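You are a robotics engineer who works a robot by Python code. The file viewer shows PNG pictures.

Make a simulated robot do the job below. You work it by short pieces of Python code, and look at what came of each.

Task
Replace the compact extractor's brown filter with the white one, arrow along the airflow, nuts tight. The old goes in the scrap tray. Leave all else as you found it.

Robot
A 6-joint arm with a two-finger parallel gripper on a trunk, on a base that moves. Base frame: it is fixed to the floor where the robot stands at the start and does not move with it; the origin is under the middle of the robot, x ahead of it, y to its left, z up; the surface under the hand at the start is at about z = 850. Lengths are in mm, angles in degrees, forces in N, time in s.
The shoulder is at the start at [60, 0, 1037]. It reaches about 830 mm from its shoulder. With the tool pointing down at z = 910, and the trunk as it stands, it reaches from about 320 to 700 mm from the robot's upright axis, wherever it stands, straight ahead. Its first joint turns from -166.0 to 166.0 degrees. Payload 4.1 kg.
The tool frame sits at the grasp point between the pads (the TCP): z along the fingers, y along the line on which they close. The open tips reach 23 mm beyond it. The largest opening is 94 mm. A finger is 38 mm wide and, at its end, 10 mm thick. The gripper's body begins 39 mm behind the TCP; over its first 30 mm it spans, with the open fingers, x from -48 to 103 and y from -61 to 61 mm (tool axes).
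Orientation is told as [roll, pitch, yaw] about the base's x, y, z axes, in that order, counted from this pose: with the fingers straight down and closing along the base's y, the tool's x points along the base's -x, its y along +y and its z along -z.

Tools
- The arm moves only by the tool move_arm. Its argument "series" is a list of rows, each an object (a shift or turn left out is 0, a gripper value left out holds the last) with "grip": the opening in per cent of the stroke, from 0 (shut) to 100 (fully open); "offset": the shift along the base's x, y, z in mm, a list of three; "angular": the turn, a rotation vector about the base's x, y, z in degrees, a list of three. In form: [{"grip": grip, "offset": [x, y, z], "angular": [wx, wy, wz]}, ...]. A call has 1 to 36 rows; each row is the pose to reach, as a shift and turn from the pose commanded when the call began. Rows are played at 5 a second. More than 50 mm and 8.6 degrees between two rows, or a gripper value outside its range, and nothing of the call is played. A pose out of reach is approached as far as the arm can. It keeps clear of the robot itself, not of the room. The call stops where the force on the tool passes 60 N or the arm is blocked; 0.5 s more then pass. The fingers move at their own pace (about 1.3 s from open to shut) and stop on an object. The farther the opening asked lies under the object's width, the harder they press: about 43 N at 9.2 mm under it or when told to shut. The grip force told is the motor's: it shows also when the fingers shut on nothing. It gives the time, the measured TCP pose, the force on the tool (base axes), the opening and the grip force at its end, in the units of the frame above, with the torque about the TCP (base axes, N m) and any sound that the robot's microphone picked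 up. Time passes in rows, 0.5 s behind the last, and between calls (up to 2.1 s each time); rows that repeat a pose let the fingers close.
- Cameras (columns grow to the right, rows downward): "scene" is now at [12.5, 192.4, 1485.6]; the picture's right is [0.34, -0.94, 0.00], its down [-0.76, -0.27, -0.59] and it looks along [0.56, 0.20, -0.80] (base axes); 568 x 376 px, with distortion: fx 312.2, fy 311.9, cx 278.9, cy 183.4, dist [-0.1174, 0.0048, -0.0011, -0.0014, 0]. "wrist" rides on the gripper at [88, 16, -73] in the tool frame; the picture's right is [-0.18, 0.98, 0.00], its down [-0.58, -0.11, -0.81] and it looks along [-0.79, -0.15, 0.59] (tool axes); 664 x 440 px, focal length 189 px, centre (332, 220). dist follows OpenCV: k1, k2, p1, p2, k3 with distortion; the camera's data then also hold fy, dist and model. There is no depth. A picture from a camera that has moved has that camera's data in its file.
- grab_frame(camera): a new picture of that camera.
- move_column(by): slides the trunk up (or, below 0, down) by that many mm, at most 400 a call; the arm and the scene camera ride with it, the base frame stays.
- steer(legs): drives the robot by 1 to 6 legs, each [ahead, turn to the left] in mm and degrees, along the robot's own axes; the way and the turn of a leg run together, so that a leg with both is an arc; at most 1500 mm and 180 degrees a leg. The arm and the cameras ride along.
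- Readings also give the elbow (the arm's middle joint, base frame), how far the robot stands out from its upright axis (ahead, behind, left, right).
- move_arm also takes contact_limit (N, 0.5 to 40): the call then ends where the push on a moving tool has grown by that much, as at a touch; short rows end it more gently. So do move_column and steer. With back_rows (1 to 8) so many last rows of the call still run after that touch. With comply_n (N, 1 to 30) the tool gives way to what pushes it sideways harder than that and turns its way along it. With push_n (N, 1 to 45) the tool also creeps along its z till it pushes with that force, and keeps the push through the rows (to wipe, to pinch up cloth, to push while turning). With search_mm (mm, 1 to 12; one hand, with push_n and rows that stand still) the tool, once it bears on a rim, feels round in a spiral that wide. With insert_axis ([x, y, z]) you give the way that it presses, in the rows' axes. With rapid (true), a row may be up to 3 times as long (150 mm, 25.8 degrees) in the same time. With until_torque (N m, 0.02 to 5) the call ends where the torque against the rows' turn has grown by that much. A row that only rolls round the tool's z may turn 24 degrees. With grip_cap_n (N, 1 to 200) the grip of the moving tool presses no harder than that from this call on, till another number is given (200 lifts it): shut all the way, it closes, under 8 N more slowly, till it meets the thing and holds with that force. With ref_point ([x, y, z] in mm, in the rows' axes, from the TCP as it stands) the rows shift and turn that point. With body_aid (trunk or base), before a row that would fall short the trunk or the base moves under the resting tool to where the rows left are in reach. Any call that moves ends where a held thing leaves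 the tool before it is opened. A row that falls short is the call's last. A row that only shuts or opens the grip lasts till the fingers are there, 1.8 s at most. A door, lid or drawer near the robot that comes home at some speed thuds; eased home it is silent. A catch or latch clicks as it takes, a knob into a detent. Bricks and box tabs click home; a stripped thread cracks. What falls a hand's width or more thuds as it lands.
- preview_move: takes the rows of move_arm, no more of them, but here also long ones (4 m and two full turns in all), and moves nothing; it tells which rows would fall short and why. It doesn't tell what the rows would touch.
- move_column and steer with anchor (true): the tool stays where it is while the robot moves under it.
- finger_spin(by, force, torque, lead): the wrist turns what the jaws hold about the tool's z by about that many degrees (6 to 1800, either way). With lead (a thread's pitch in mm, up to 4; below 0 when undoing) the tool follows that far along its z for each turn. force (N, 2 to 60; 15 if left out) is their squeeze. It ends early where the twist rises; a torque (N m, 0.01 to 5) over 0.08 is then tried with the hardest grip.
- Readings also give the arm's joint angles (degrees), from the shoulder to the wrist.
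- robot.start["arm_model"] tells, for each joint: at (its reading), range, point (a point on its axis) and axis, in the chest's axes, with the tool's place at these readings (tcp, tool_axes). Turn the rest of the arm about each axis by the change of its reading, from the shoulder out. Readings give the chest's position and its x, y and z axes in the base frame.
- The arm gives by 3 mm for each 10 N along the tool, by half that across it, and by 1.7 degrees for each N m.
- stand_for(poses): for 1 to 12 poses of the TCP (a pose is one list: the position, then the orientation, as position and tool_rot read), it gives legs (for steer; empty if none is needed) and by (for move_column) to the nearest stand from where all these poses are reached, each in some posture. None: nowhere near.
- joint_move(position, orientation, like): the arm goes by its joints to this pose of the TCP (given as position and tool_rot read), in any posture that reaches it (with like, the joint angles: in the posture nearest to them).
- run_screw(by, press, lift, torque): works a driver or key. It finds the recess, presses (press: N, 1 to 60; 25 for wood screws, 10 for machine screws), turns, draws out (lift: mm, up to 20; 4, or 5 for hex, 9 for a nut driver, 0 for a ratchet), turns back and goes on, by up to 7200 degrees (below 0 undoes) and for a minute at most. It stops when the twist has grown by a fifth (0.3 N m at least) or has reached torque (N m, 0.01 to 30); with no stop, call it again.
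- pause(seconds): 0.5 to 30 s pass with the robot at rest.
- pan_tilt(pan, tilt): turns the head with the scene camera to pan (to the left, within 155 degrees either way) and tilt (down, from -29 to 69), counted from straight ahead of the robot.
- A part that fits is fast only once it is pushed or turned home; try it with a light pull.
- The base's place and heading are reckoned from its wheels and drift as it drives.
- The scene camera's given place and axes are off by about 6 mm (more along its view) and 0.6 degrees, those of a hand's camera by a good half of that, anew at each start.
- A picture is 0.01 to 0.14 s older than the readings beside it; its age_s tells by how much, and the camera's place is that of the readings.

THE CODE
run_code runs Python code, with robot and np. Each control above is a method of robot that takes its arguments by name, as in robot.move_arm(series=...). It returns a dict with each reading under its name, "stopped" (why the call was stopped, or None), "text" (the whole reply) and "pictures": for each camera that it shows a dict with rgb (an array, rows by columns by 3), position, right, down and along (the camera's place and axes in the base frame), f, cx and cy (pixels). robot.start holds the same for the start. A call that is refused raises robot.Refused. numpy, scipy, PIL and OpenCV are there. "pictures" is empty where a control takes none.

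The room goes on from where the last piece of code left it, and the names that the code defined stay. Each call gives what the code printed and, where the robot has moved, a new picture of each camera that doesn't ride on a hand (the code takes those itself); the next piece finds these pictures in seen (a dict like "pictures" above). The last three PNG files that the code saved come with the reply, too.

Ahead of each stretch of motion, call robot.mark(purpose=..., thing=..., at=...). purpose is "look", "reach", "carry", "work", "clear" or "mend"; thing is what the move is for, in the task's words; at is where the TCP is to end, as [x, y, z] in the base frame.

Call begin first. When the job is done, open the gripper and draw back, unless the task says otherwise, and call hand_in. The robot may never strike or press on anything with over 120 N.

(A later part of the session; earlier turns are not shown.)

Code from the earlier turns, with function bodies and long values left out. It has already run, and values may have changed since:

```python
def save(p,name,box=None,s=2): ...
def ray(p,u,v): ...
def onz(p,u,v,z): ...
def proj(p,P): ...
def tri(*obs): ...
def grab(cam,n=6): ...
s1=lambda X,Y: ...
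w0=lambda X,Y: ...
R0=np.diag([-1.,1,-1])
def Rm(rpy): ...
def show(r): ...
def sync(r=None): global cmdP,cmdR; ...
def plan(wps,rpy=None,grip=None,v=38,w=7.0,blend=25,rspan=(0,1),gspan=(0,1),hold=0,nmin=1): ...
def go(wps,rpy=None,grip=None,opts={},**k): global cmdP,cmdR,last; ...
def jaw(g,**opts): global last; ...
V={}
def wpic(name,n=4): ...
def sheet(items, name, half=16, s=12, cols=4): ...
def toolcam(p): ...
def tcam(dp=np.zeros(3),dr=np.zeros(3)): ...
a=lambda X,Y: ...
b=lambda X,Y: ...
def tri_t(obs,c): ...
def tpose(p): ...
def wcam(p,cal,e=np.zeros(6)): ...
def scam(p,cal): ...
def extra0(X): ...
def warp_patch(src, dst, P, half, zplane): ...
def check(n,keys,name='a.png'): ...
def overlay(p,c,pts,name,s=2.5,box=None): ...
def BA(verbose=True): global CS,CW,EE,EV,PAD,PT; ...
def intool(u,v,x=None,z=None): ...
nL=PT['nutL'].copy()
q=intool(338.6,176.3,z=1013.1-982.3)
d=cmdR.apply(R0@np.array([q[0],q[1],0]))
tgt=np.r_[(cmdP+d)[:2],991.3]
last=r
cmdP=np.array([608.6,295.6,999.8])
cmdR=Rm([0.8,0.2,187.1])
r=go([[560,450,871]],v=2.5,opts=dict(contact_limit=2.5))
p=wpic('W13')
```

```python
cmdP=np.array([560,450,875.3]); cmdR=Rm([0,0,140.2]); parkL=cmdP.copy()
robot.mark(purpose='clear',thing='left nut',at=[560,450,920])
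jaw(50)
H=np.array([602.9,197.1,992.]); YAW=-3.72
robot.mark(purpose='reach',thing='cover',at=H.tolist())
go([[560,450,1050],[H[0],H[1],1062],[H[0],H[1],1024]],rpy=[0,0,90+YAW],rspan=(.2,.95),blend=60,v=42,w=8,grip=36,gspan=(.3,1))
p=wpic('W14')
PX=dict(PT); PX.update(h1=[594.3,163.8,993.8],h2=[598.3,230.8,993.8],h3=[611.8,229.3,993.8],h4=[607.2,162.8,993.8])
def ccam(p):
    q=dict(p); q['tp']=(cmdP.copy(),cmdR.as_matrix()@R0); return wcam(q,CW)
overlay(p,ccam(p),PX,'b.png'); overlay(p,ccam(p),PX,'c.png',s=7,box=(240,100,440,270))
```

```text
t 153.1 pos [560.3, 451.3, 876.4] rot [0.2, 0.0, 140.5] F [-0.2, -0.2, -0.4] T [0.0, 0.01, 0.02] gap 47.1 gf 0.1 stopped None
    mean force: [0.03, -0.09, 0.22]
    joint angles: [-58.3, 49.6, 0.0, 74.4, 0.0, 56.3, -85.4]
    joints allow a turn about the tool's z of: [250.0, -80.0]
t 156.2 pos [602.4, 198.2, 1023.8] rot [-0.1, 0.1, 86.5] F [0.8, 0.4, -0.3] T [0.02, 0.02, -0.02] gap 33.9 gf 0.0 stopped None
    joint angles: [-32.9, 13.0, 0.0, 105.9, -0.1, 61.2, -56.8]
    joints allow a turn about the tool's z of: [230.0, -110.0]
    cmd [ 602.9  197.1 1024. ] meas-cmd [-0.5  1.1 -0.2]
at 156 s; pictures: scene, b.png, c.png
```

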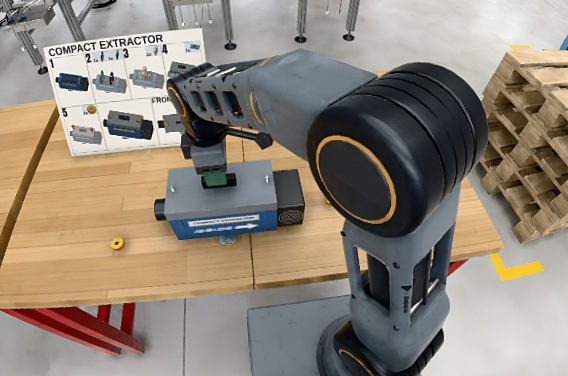

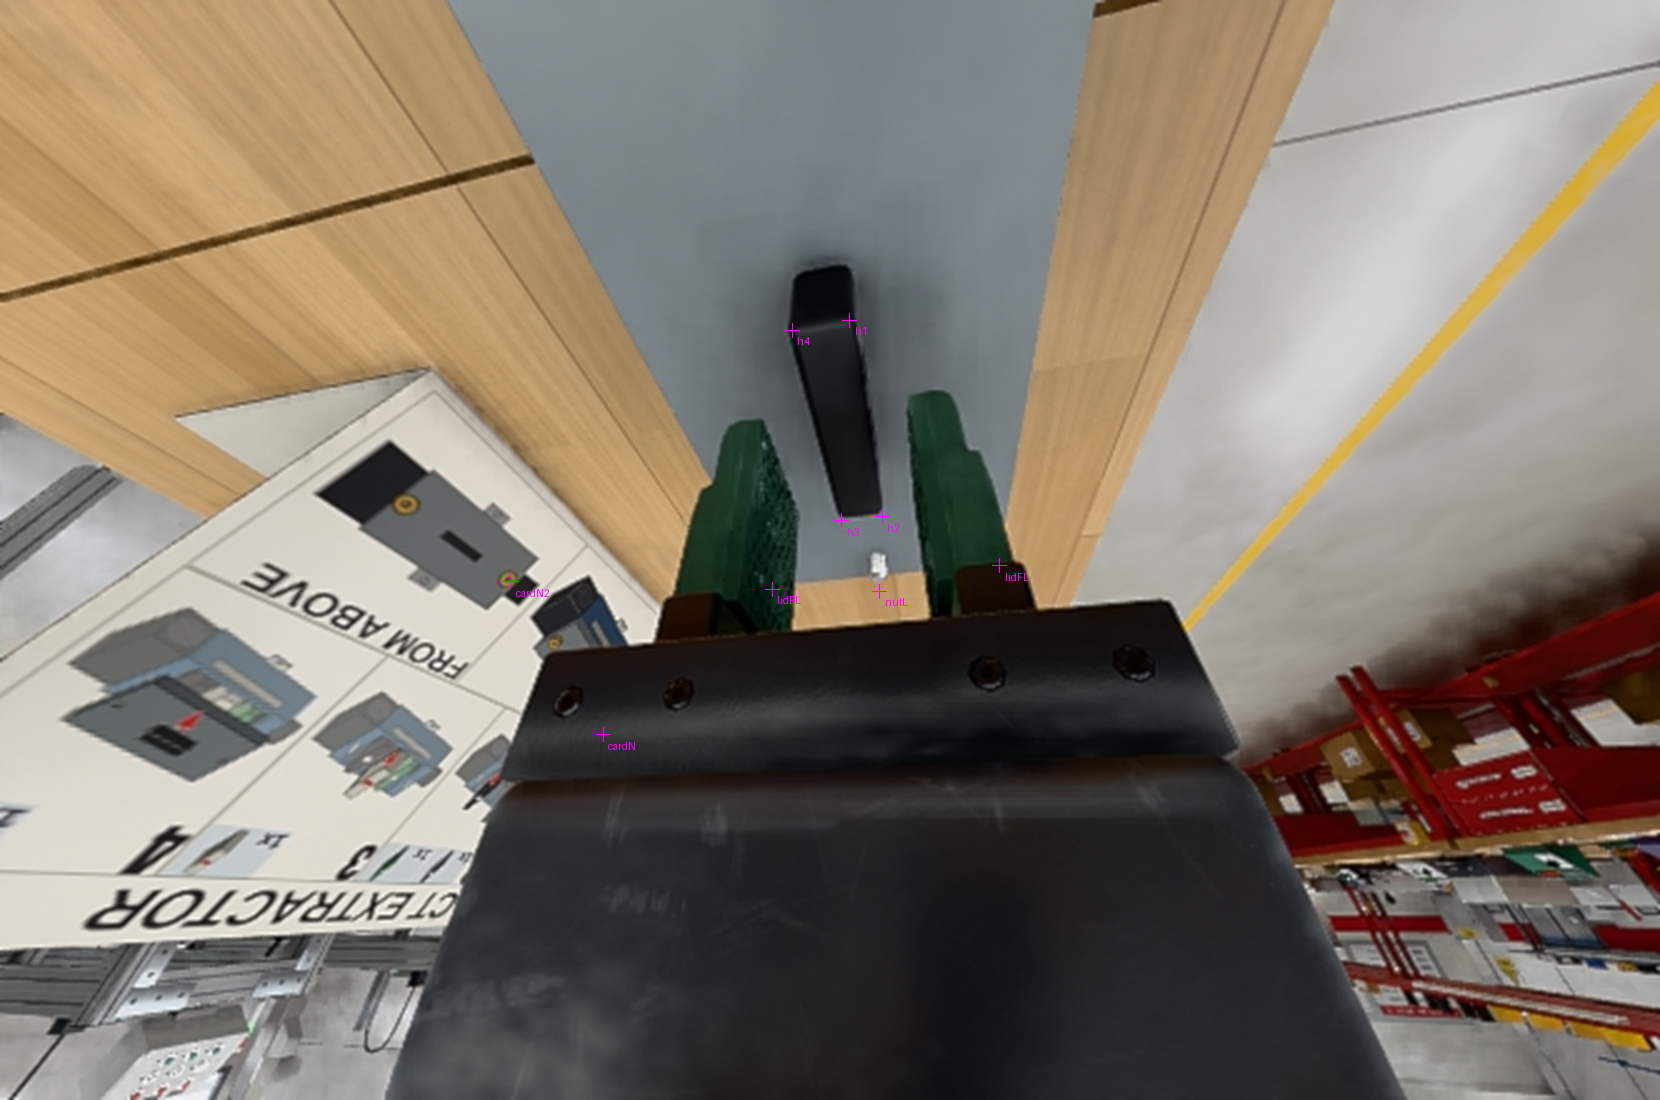

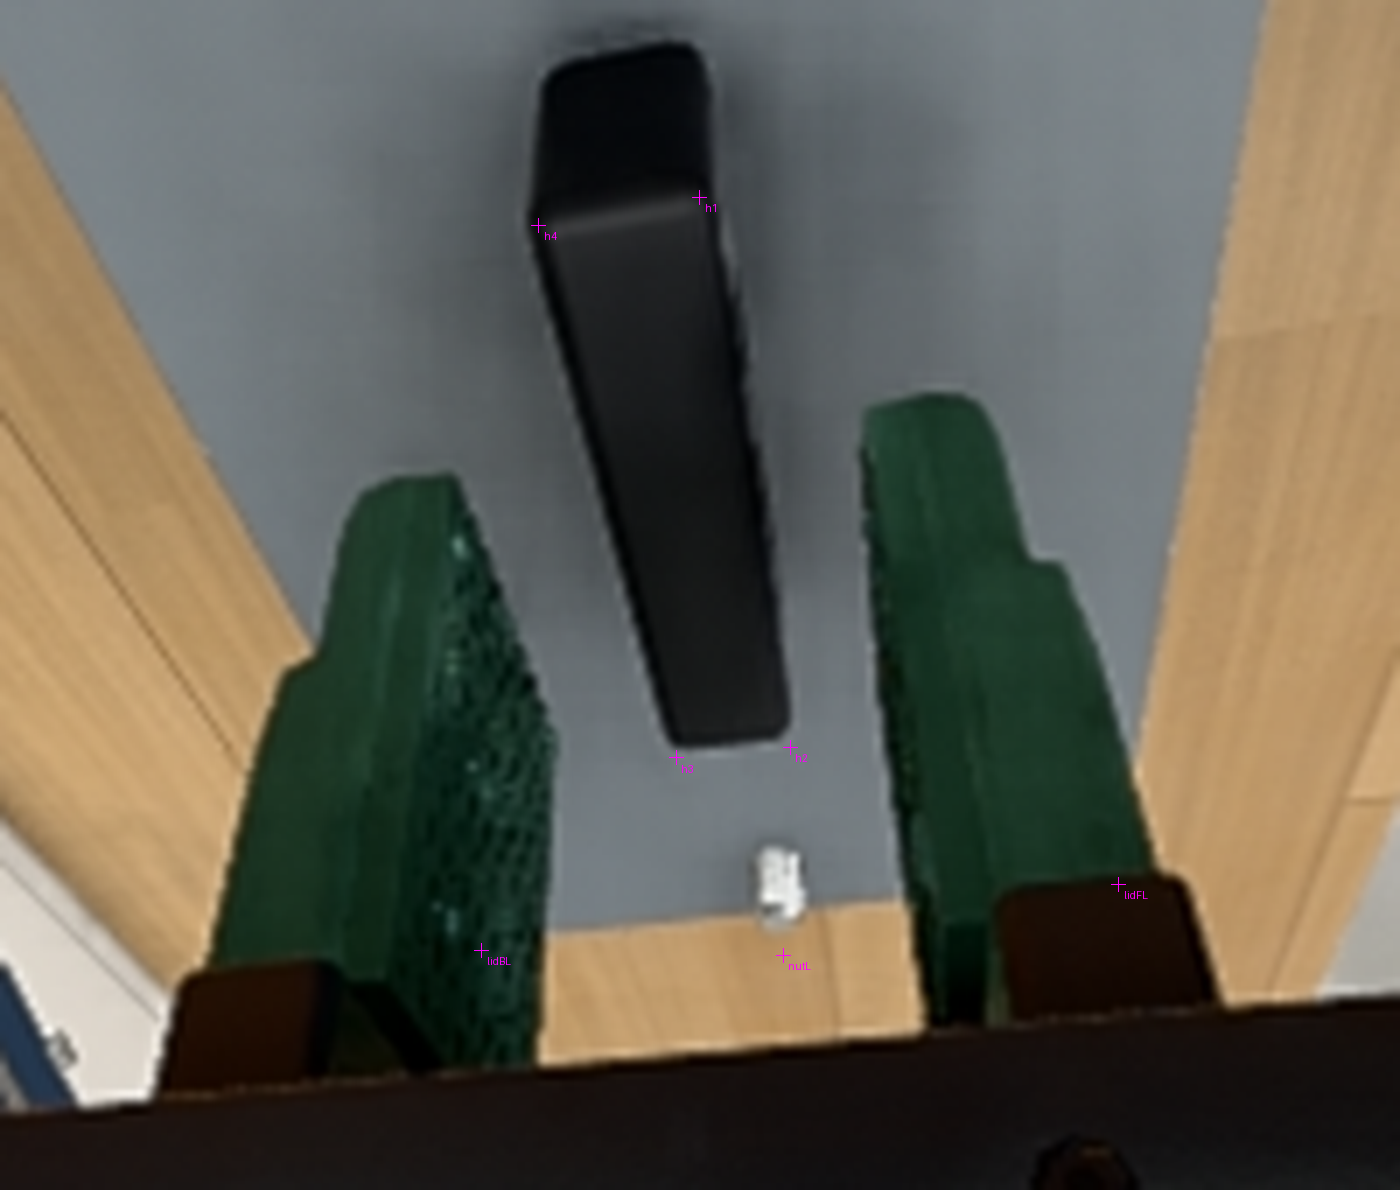

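```python
go([H],v=16)
jaw(0)
p=wpic('W15'); save(p,'a.png',s=2); Hread=last
robot.mark(purpose='carry',thing='cover',at=[725,-85,900])
r=go([H+[0,0,45]],v=12,opts=dict(contact_limit=20))
p=wpic('W16'); save(p,'b.png',s=2)
S5=grab('scene'); save(S5,'c.png',box=(145,130,315,250),s=8)
```

```text
t 157.0 pos [602.2, 199.4, 993.2] rot [-0.1, 0.1, 86.6] F [-1.3, -0.7, 0.2] T [0.0, 0.04, 0.0] gap 33.9 gf 0.0 stopped None
    joint angles: [-32.9, 15.5, 0.0, 108.4, -0.1, 56.2, -56.7]
    joints allow a turn about the tool's z of: [230.0, -110.0]
    cmd [602.9 197.1 992. ] meas-cmd [-0.7  2.3  1.2]
t 158.0 pos [602.2, 199.5, 993.3] rot [-0.1, 0.1, 86.5] F [-0.8, 0.1, -0.3] T [-0.02, 0.0, -0.02] gap 15.8 gf 43.2 stopped None
    mean force: [0.02, -0.2, 0.17]
    joint angles: [-33.0, 15.5, 0.0, 108.4, -0.1, 56.1, -56.7]
    joints allow a turn about the tool's z of: [230.0, -110.0]
t 160.4 pos [603.1, 199.2, 1037.3] rot [-0.1, 0.1, 86.6] F [-0.4, 0.3, -4.6] T [0.0, -0.03, 0.0] gap 15.8 gf 42.8 stopped None
    joint angles: [-32.9, 12.3, 0.0, 104.4, -0.1, 63.5, -56.9]
    joints allow a turn about the tool's z of: [230.0, -110.0]
    cmd [ 602.9  197.1 1037. ] meas-cmd [0.2 2.1 0.3]
at 160 s; pictures: scene, a.png, b.png, c.png
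```

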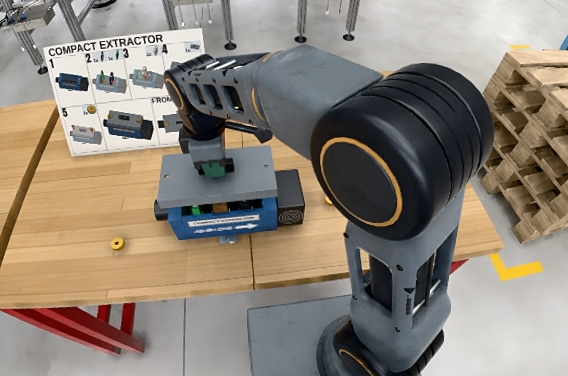

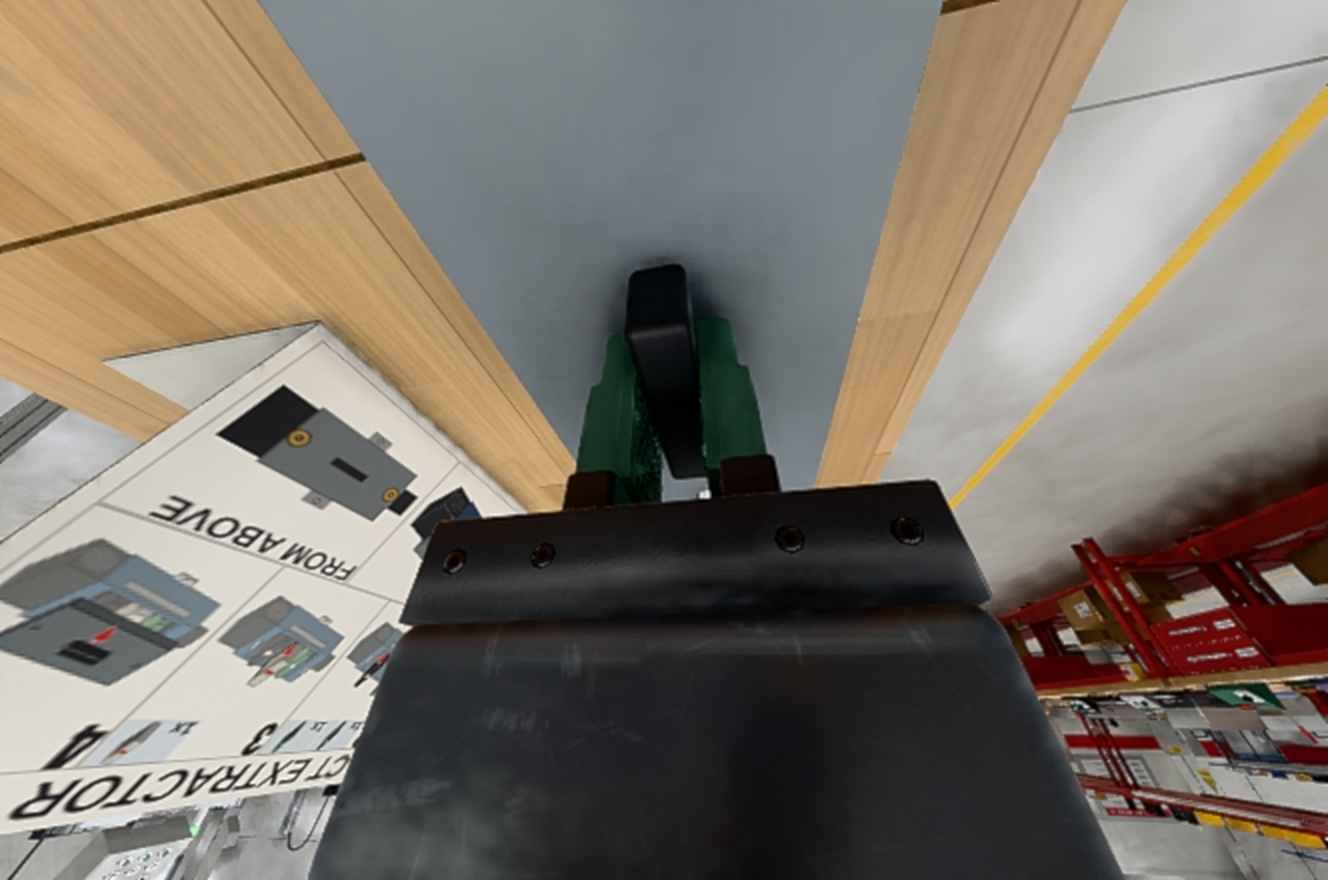

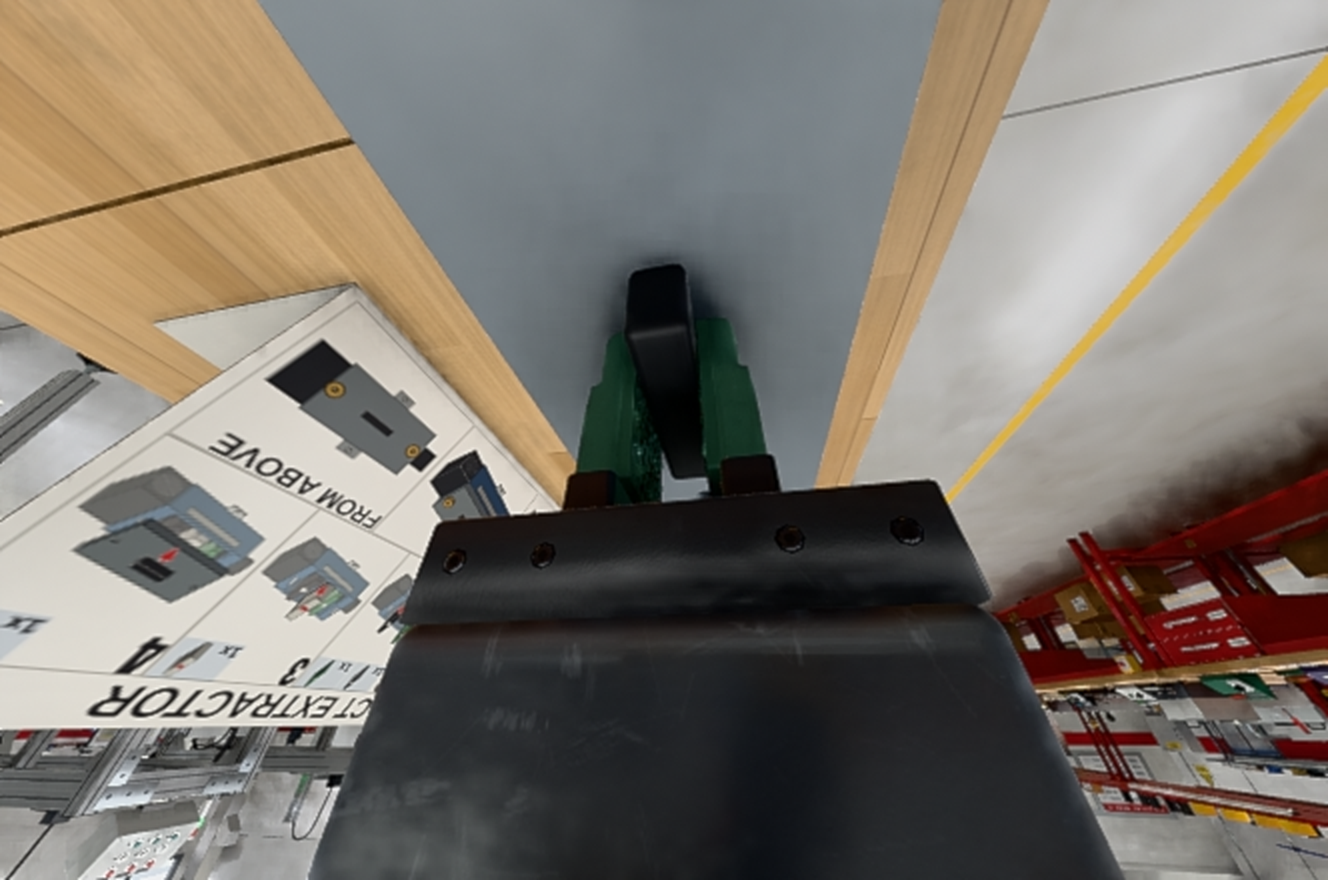

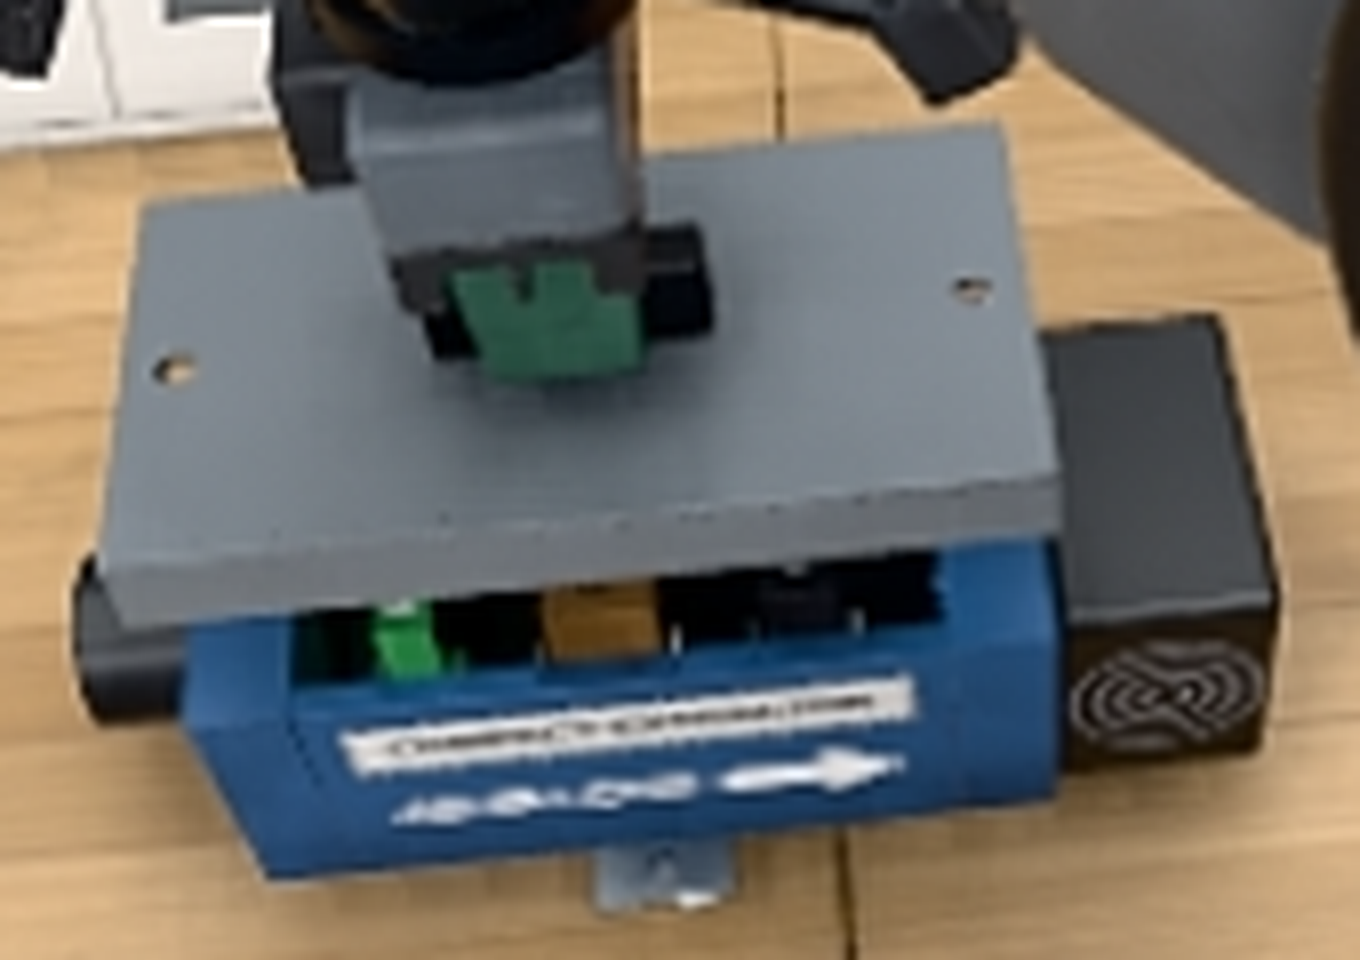

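```python
go([[H[0],H[1],1066],[725,-85,1040],[725,-85,912]],blend=45,v=40)
r=go([[725,-85,892]],v=3.5,opts=dict(contact_limit=4))
p=wpic('W17'); save(p,'b.png',s=2)
S5=grab('scene'); V['S5']=S5; save(S5,'c.png',box=(145,145,315,250),s=9)
```

```text
t 163.6 pos [725.9, -83.3, 912.3] rot [0.0, 0.1, 86.6] F [0.9, 0.0, -3.9] T [0.03, -0.03, -0.02] gap 15.8 gf 43.4 stopped None
    joint angles: [5.6, 34.5, 0.0, 94.5, -0.1, 51.1, -95.2]
    joints allow a turn about the tool's z of: [260.0, -70.0]
    cmd [725. -85. 912.] meas-cmd [0.9 1.7 0.3]
t 165.2 pos [723.0, -83.5, 902.6] rot [-0.1, 0.1, 86.5] F [0.0, 0.5, -3.9] T [-0.2, -0.07, -0.04] gap 15.8 gf 43.1 stopped stopped in row 6: the force on the tool changed by as much as was asked; the commanded pose now lies on the row's line, as far along as the tool got
    joint angles: [5.6, 35.5, 0.0, 94.8, -0.1, 49.8, -95.2]
    joints allow a turn about the tool's z of: [260.0, -70.0]
    stopped in row 6: the force on the tool changed by as much as was asked; the commanded pose now lies on the row's line, as far along as the tool got
    cmd [723.  -83.5 902.6] meas-cmd [0. 0. 0.]
at 165 s; pictures: scene, b.png, c.png
```

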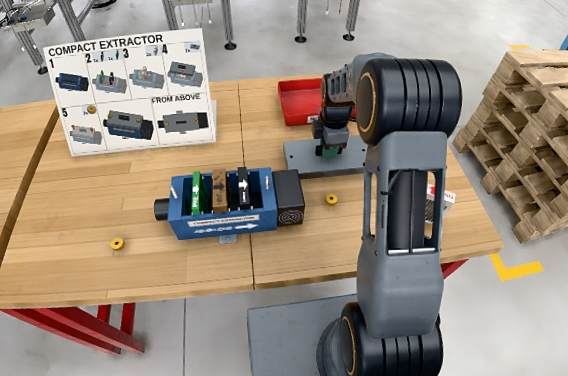

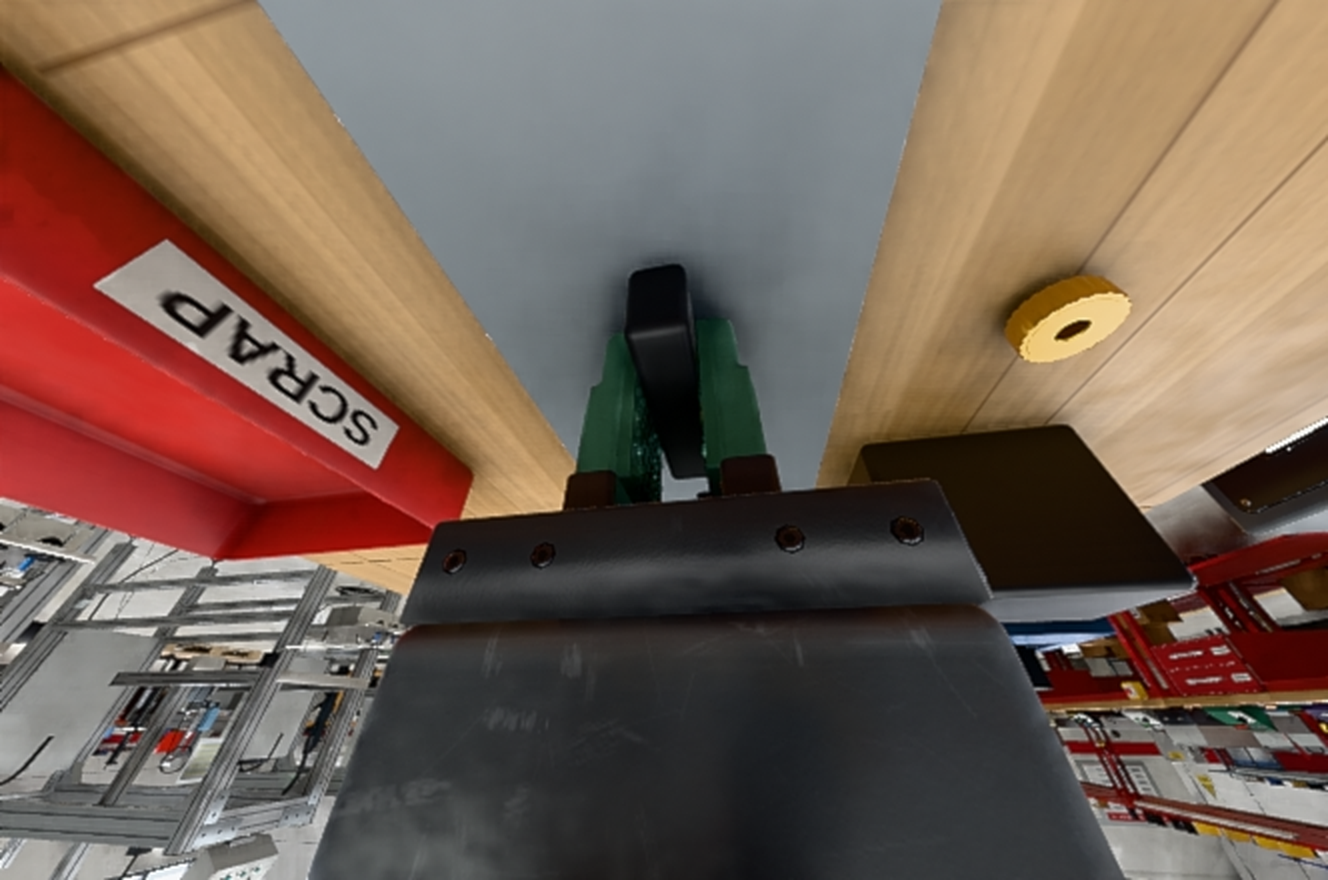

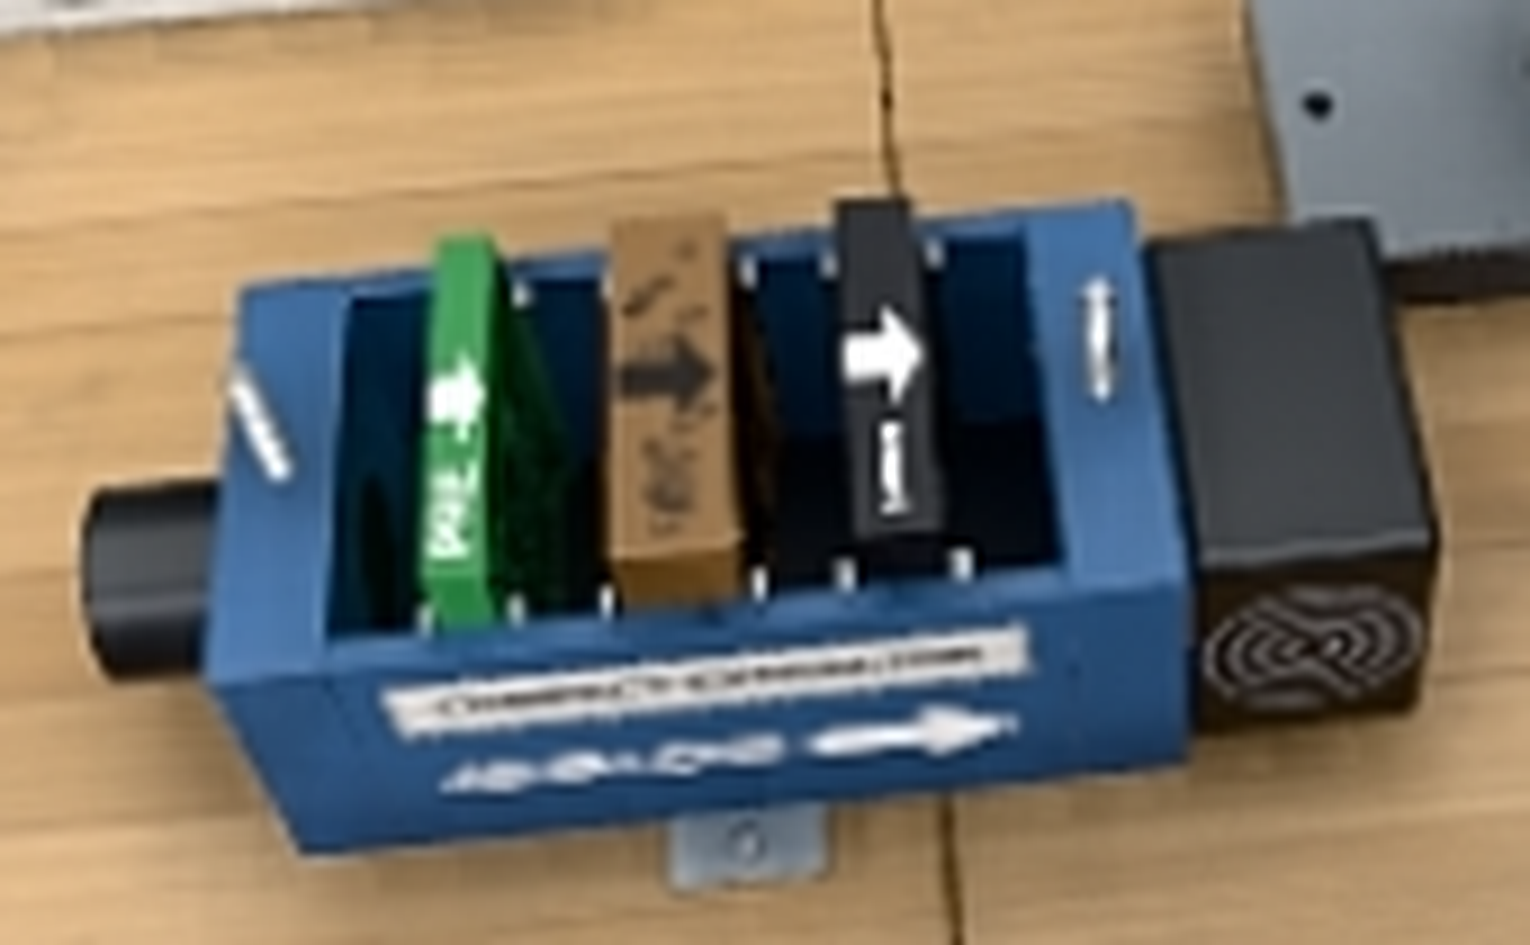

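```python
cmdP=np.array([725,-85,902.0]); cmdR=Rm([0,0,90+YAW])
SC=EV['S3']; s=lambda X,Y:(145+X/9,145+Y/9)
ex=np.array([np.cos(np.radians(YAW)),np.sin(np.radians(YAW)),0]); ey=np.array([-ex[1],ex[0],0])
def loc(P): d=np.array(P)-H; return np.array([d@ex,d@ey,P[2]])
for z in (955,960):
  print(z)
  for n,uv in dict(bFL=(608,560),bFR=(738,553),bBL=(612,220),bBR=(725,212),gFR=(487,568),gBR=(492,233),kFL=(855,537),kBL=(836,203)).items(): print('  ',n,loc(onz(SC,*s(*uv),z)))
for n,uv in dict(hFL=(203,682),hFR=(1185,580),hBR=(1130,200),hBL=(240,288),iFL=(327,640),iFR=(1065,565),iBR=(1027,232),iBL=(347,298)).items(): print('  ',n,loc(onz(SC,*s(*uv),940)))
print('tray')
print(tri((SC,835/3,246/3),(EV['W1'],836/2,477/2)),tri((SC,1031/3,231/3),(EV['W1'],697/2,490/2)),tri((SC,1075/3,324/3),(EV['W1'],682/2,433/2)))
for uv in [(835,246),(1031,231),(1075,324),(853,345)]: print(onz(SC,uv[0]/3,uv[1]/3,895))
for uv in [(858,378),(1067,359)]: print(onz(SC,uv[0]/3,uv[1]/3,849))
def prev(P,rpy):
    rv=(Rm(rpy)*cmdR.inv()).as_rotvec(degrees=True)
    return robot.preview_move(series=[{'offset':(np.array(P)-cmdP).tolist(),'angular':rv.tolist()}])['text']
for lean in (15,20,25,30):
    for P in ([925,-105,1010],[925,-105,950],[940,-105,1010]): print(lean,P,prev(P,[0,-lean,-6]).replace('\n',' | ')[:200])
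```

```text
955
   bFL [-45.35  17.76 955.  ]
   bFR [-46.92 -11.51 955.  ]
   bBL [ 53.67  16.84 955.  ]
   bBR [ 52.79 -10.95 955.  ]
   gFR [-44.3   45.06 955.  ]
   gBR [ 53.18  46.34 955.  ]
   kFL [-45.77 -37.96 955.  ]
   kBL [ 52.31 -38.26 955.  ]
960
   bFL [-48.6   16.92 960.  ]
   bFR [-50.16 -12.07 960.  ]
   bBL [ 49.49  16.01 960.  ]
   bBR [ 48.63 -11.51 960.  ]
   gFR [-47.56  43.97 960.  ]
   gBR [ 49.01  45.24 960.  ]
   kFL [-49.02 -38.28 960.  ]
   kBL [ 48.15 -38.57 960.  ]
   hFL [-57.8  112.57 940.  ]
   hFR [ -56.85 -111.64  940.  ]
   hBR [  56.75 -111.32  940.  ]
   hBL [ 55.76 112.68 940.  ]
   iFL [-49.82  84.67 940.  ]
   iFR [-49.48 -84.69 940.  ]
   iBR [ 49.55 -84.54 940.  ]
   iBL [ 49.25  85.39 940.  ]
tray
(array([1024.8,   -6.7,  896.9]), [0.6, 0.6]) (array([1025. , -224.6,  890.8]), [0.5, 0.5]) (array([ 866.9, -217.6,  891.2]), [0.9, 0.9])
[1028.56   -7.6   895.  ]
[1019.88 -222.4   895.  ]
[ 863.86 -215.85  895.  ]
[871.06   5.09 895.  ]
[873.62  -1.3  849.  ]
[ 863.87 -216.88  849.  ]
15 [925, -105, 1010] would fall short: row 1 (row 1: the arm is stretched; short by 12.0 mm and 4.0 degrees; the last pose is in reach with the trunk moved by 50.0 mm; with body_aid the robot looks for a place from which 
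15 [925, -105, 950] every row is in reach
15 [940, -105, 1010] would fall short: row 1 (row 1: the arm is stretched; short by 29.0 mm and 10.0 degrees; no clear posture reaches the last pose from here; it does with the base 100.0 mm ahead and 0.0 to the left; it 
20 [925, -105, 1010] every row is in reach
20 [925, -105, 950] every row is in reach
20 [940, -105, 1010] would fall short: row 1 (row 1: the arm is stretched; short by 9.0 mm and 3.0 degrees; the last pose is in reach with the trunk moved by 50.0 mm; with body_aid the robot looks for a place from which t
25 [925, -105, 1010] every row is in reach
25 [925, -105, 950] every row is in reach
25 [940, -105, 1010] every row is in reach
30 [925, -105, 1010] every row is in reach
30 [925, -105, 950] every row is in reach
30 [940, -105, 1010] every row is in reach
at 165 s; pictures: scene
```

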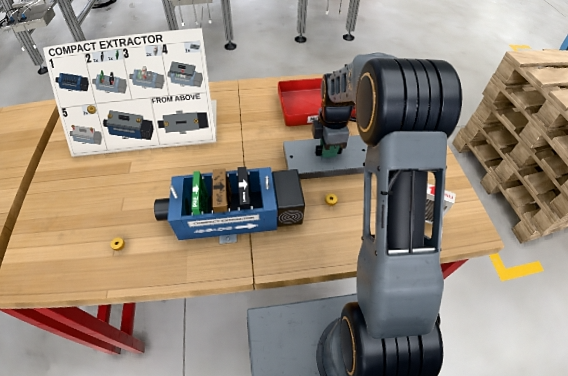

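```python
robot.mark(purpose='clear',thing='cover',at=[725,-85,950])
last=robot.move_arm(series=[{'offset':[0,0,-0.8]},{'offset':[0,0,-0.8],'grip':44}]); show(last)
cmdP=cmdP+[0,0,-.8]; parkC=cmdP.copy()
p=wpic('W18'); save(p,'a.png',s=1.5)
B=H+ey*2.3-ex*3; B[2]=953
robot.mark(purpose='reach',thing='brown filter',at=B.round(1).tolist())
go([[725,-85,1035],[B[0],B[1],1055],[B[0],B[1],1000]],rpy=[0,-25,YAW],rspan=(.1,.97),blend=50,v=42,w=8.3)
p=wpic('W19')
def W_(x,y,z): return np.r_[(H+ex*x+ey*y)[:2],z]
PX={'FL':W_(-49,16.3,960),'FR':W_(-49,-11.7,960),'BL':W_(49,16.3,960),'BR':W_(49,-11.7,960),'sR':np.r_[PT['nutR'][:2],978],'sL':np.r_[PT['nutL'][:2],978]}
overlay(p,ccam(p),PX,'b.png')
```

```text
t 166.1 pos [725.4, -84.3, 900.7] rot [-0.1, 0.1, 86.5] F [-0.6, 0.4, -0.3] T [0.01, -0.05, -0.01] gap 41.7 gf 0.2 stopped None
    joint angles: [5.6, 35.6, 0.0, 94.8, -0.2, 49.6, -95.2]
    joints allow a turn about the tool's z of: [260.0, -70.0]
t 169.8 pos [599.3, 201.3, 1001.0] rot [0.0, -25.2, -3.6] F [-0.9, 0.0, -0.6] T [0.01, -0.03, -0.03] gap 41.7 gf 0.1 stopped None
    joint angles: [-40.0, 6.5, 0.0, 122.3, -28.8, 34.9, 61.9]
    joints allow a turn about the tool's z of: [110.0, -230.0]
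    cmd [ 600.06  199.59 1000.  ] meas-cmd [-0.76  1.71  1.  ]
at 170 s; pictures: scene, a.png, b.png
```

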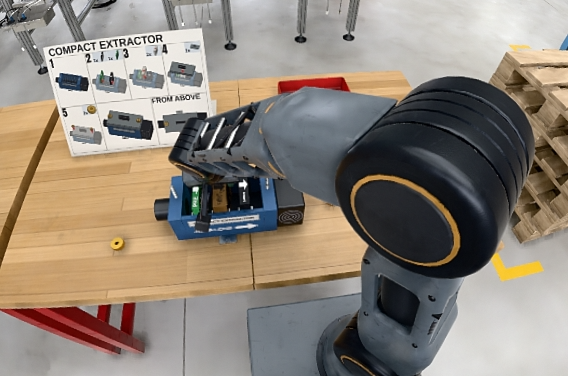

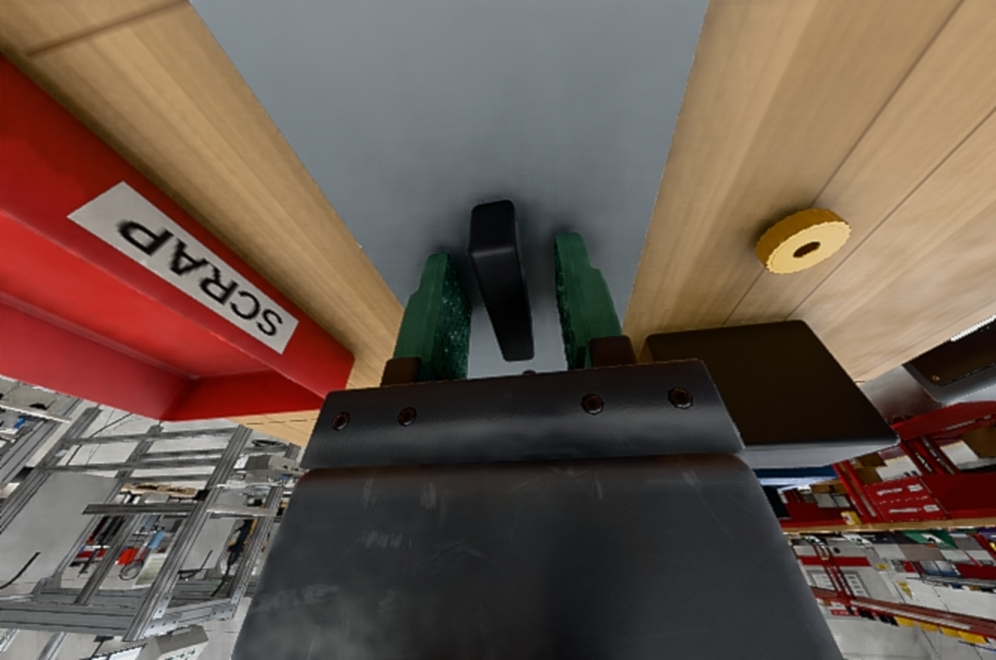

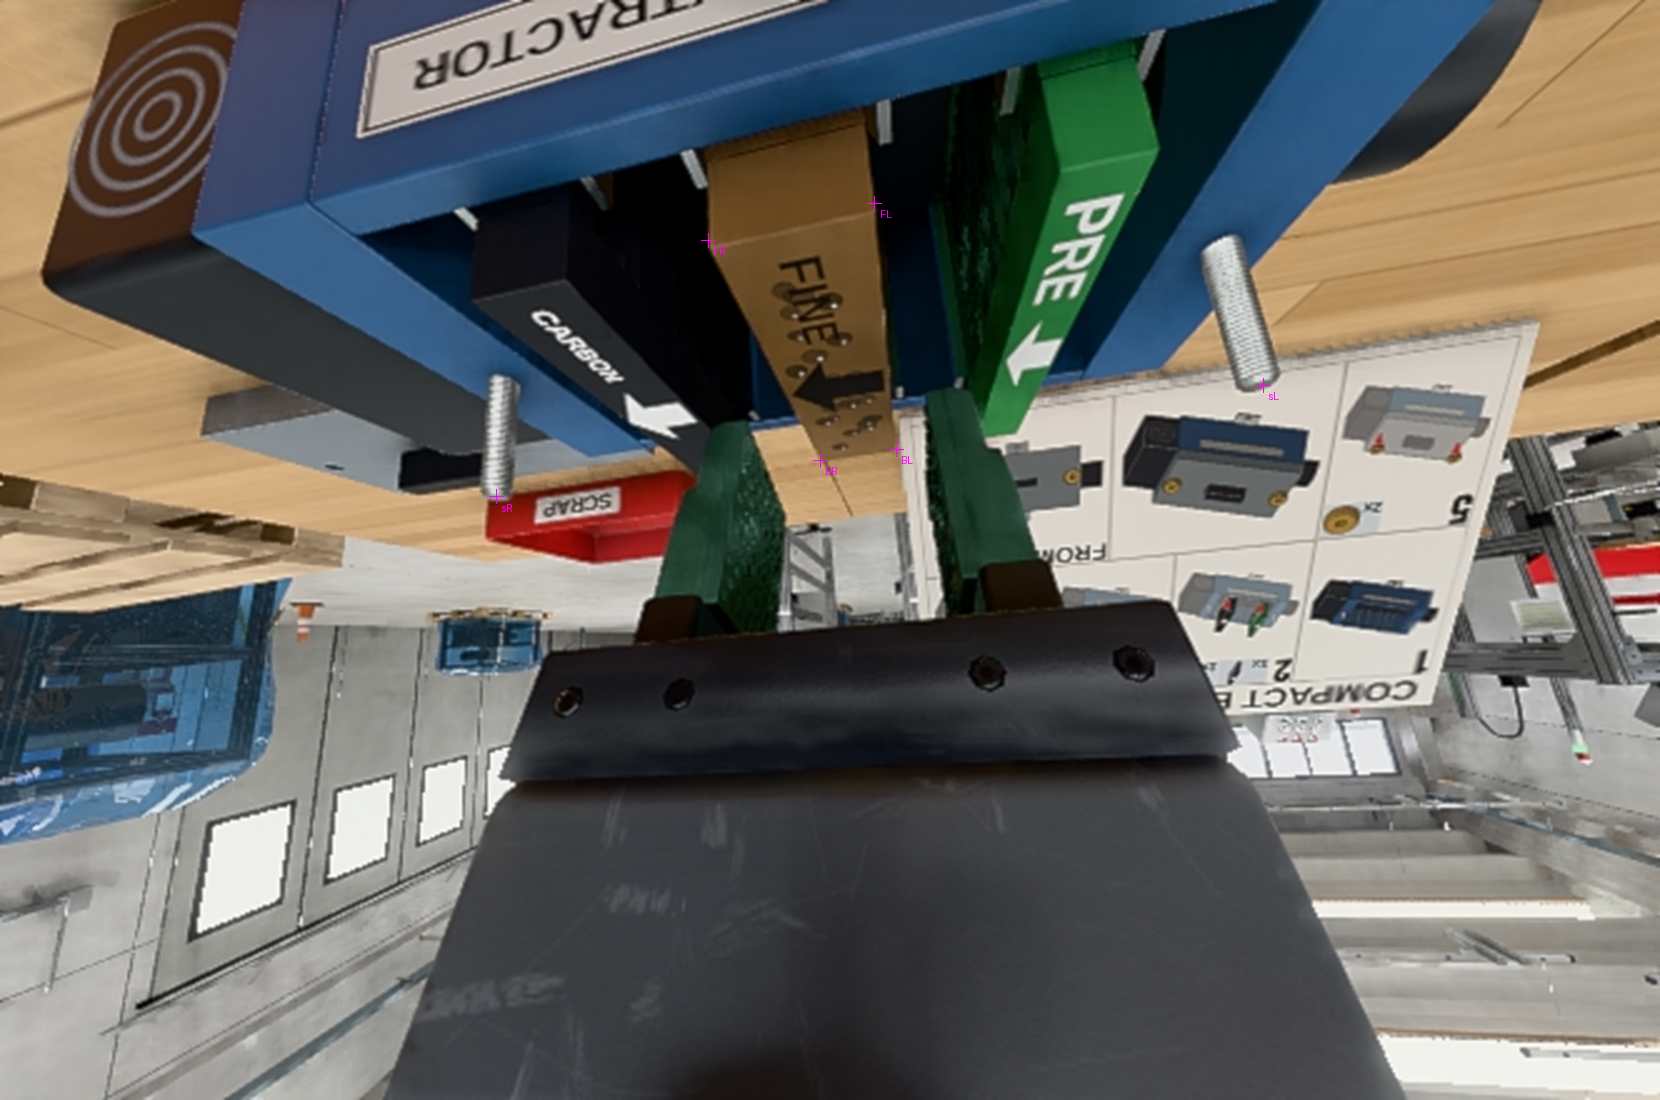

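```python
C19=ccam(V['W19'])
go([B],v=18)
jaw(0,grip_cap_n=30)
p=wpic('W20'); C20=ccam(p); overlay(p,C20,PX,'a.png',s=2)
robot.mark(purpose='work',thing='brown filter',at=(B+[0,0,90]).round(1).tolist())
r=go([B+[0,0,15]],v=6,opts=dict(contact_limit=25))
if not r['stopped']:
    r=go([B+[0,0,100]],v=22)
p=wpic('W21'); C21=ccam(p); overlay(p,C21,PX,'b.png')
```

```text
t 170.9 pos [600.8, 201.4, 952.9] rot [0.0, -25.2, -3.6] F [0.5, -0.2, -0.3] T [0.01, -0.02, -0.01] gap 41.7 gf 0.2 stopped None
    joint angles: [-40.0, 11.9, 0.0, 125.0, -35.7, 28.1, 70.0]
    joints allow a turn about the tool's z of: [100.0, -240.0]
    cmd [600.06 199.59 953.  ] meas-cmd [ 0.74  1.81 -0.1 ]
t 172.3 pos [600.8, 201.7, 952.8] rot [0.0, -25.2, -3.6] F [-0.1, -0.1, 1.7] T [-0.04, 0.02, 0.01] gap 27.7 gf 25.5 stopped None
    mean force: [-0.02, 0.12, 0.13]
    joint angles: [-40.0, 11.9, 0.0, 125.0, -35.8, 28.1, 70.1]
    joints allow a turn about the tool's z of: [100.0, -240.0]
t 173.5 pos [599.8, 200.8, 968.8] rot [0.0, -25.2, -3.6] F [-0.1, 0.0, -1.3] T [-0.01, -0.02, 0.0] gap 27.7 gf 25.4 stopped None
    joint angles: [-40.0, 9.9, 0.0, 124.3, -33.0, 30.3, 66.9]
    joints allow a turn about the tool's z of: [100.0, -240.0]
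    cmd [600.06 199.59 968.  ] meas-cmd [-0.26  1.21  0.8 ]
t 175.3 pos [598.3, 201.6, 1054.0] rot [0.1, -25.0, -3.4] F [-0.2, 0.7, -0.7] T [0.0, 0.02, 0.03] gap 27.7 gf 25.5 stopped None
    joint angles: [-40.1, 1.6, 0.0, 117.8, -23.7, 43.5, 55.3]
    joints allow a turn about the tool's z of: [110.0, -220.0]
    cmd [ 600.06  199.59 1053.  ] meas-cmd [-1.76  2.01  1.  ]
at 175 s; pictures: scene, a.png, b.png
```

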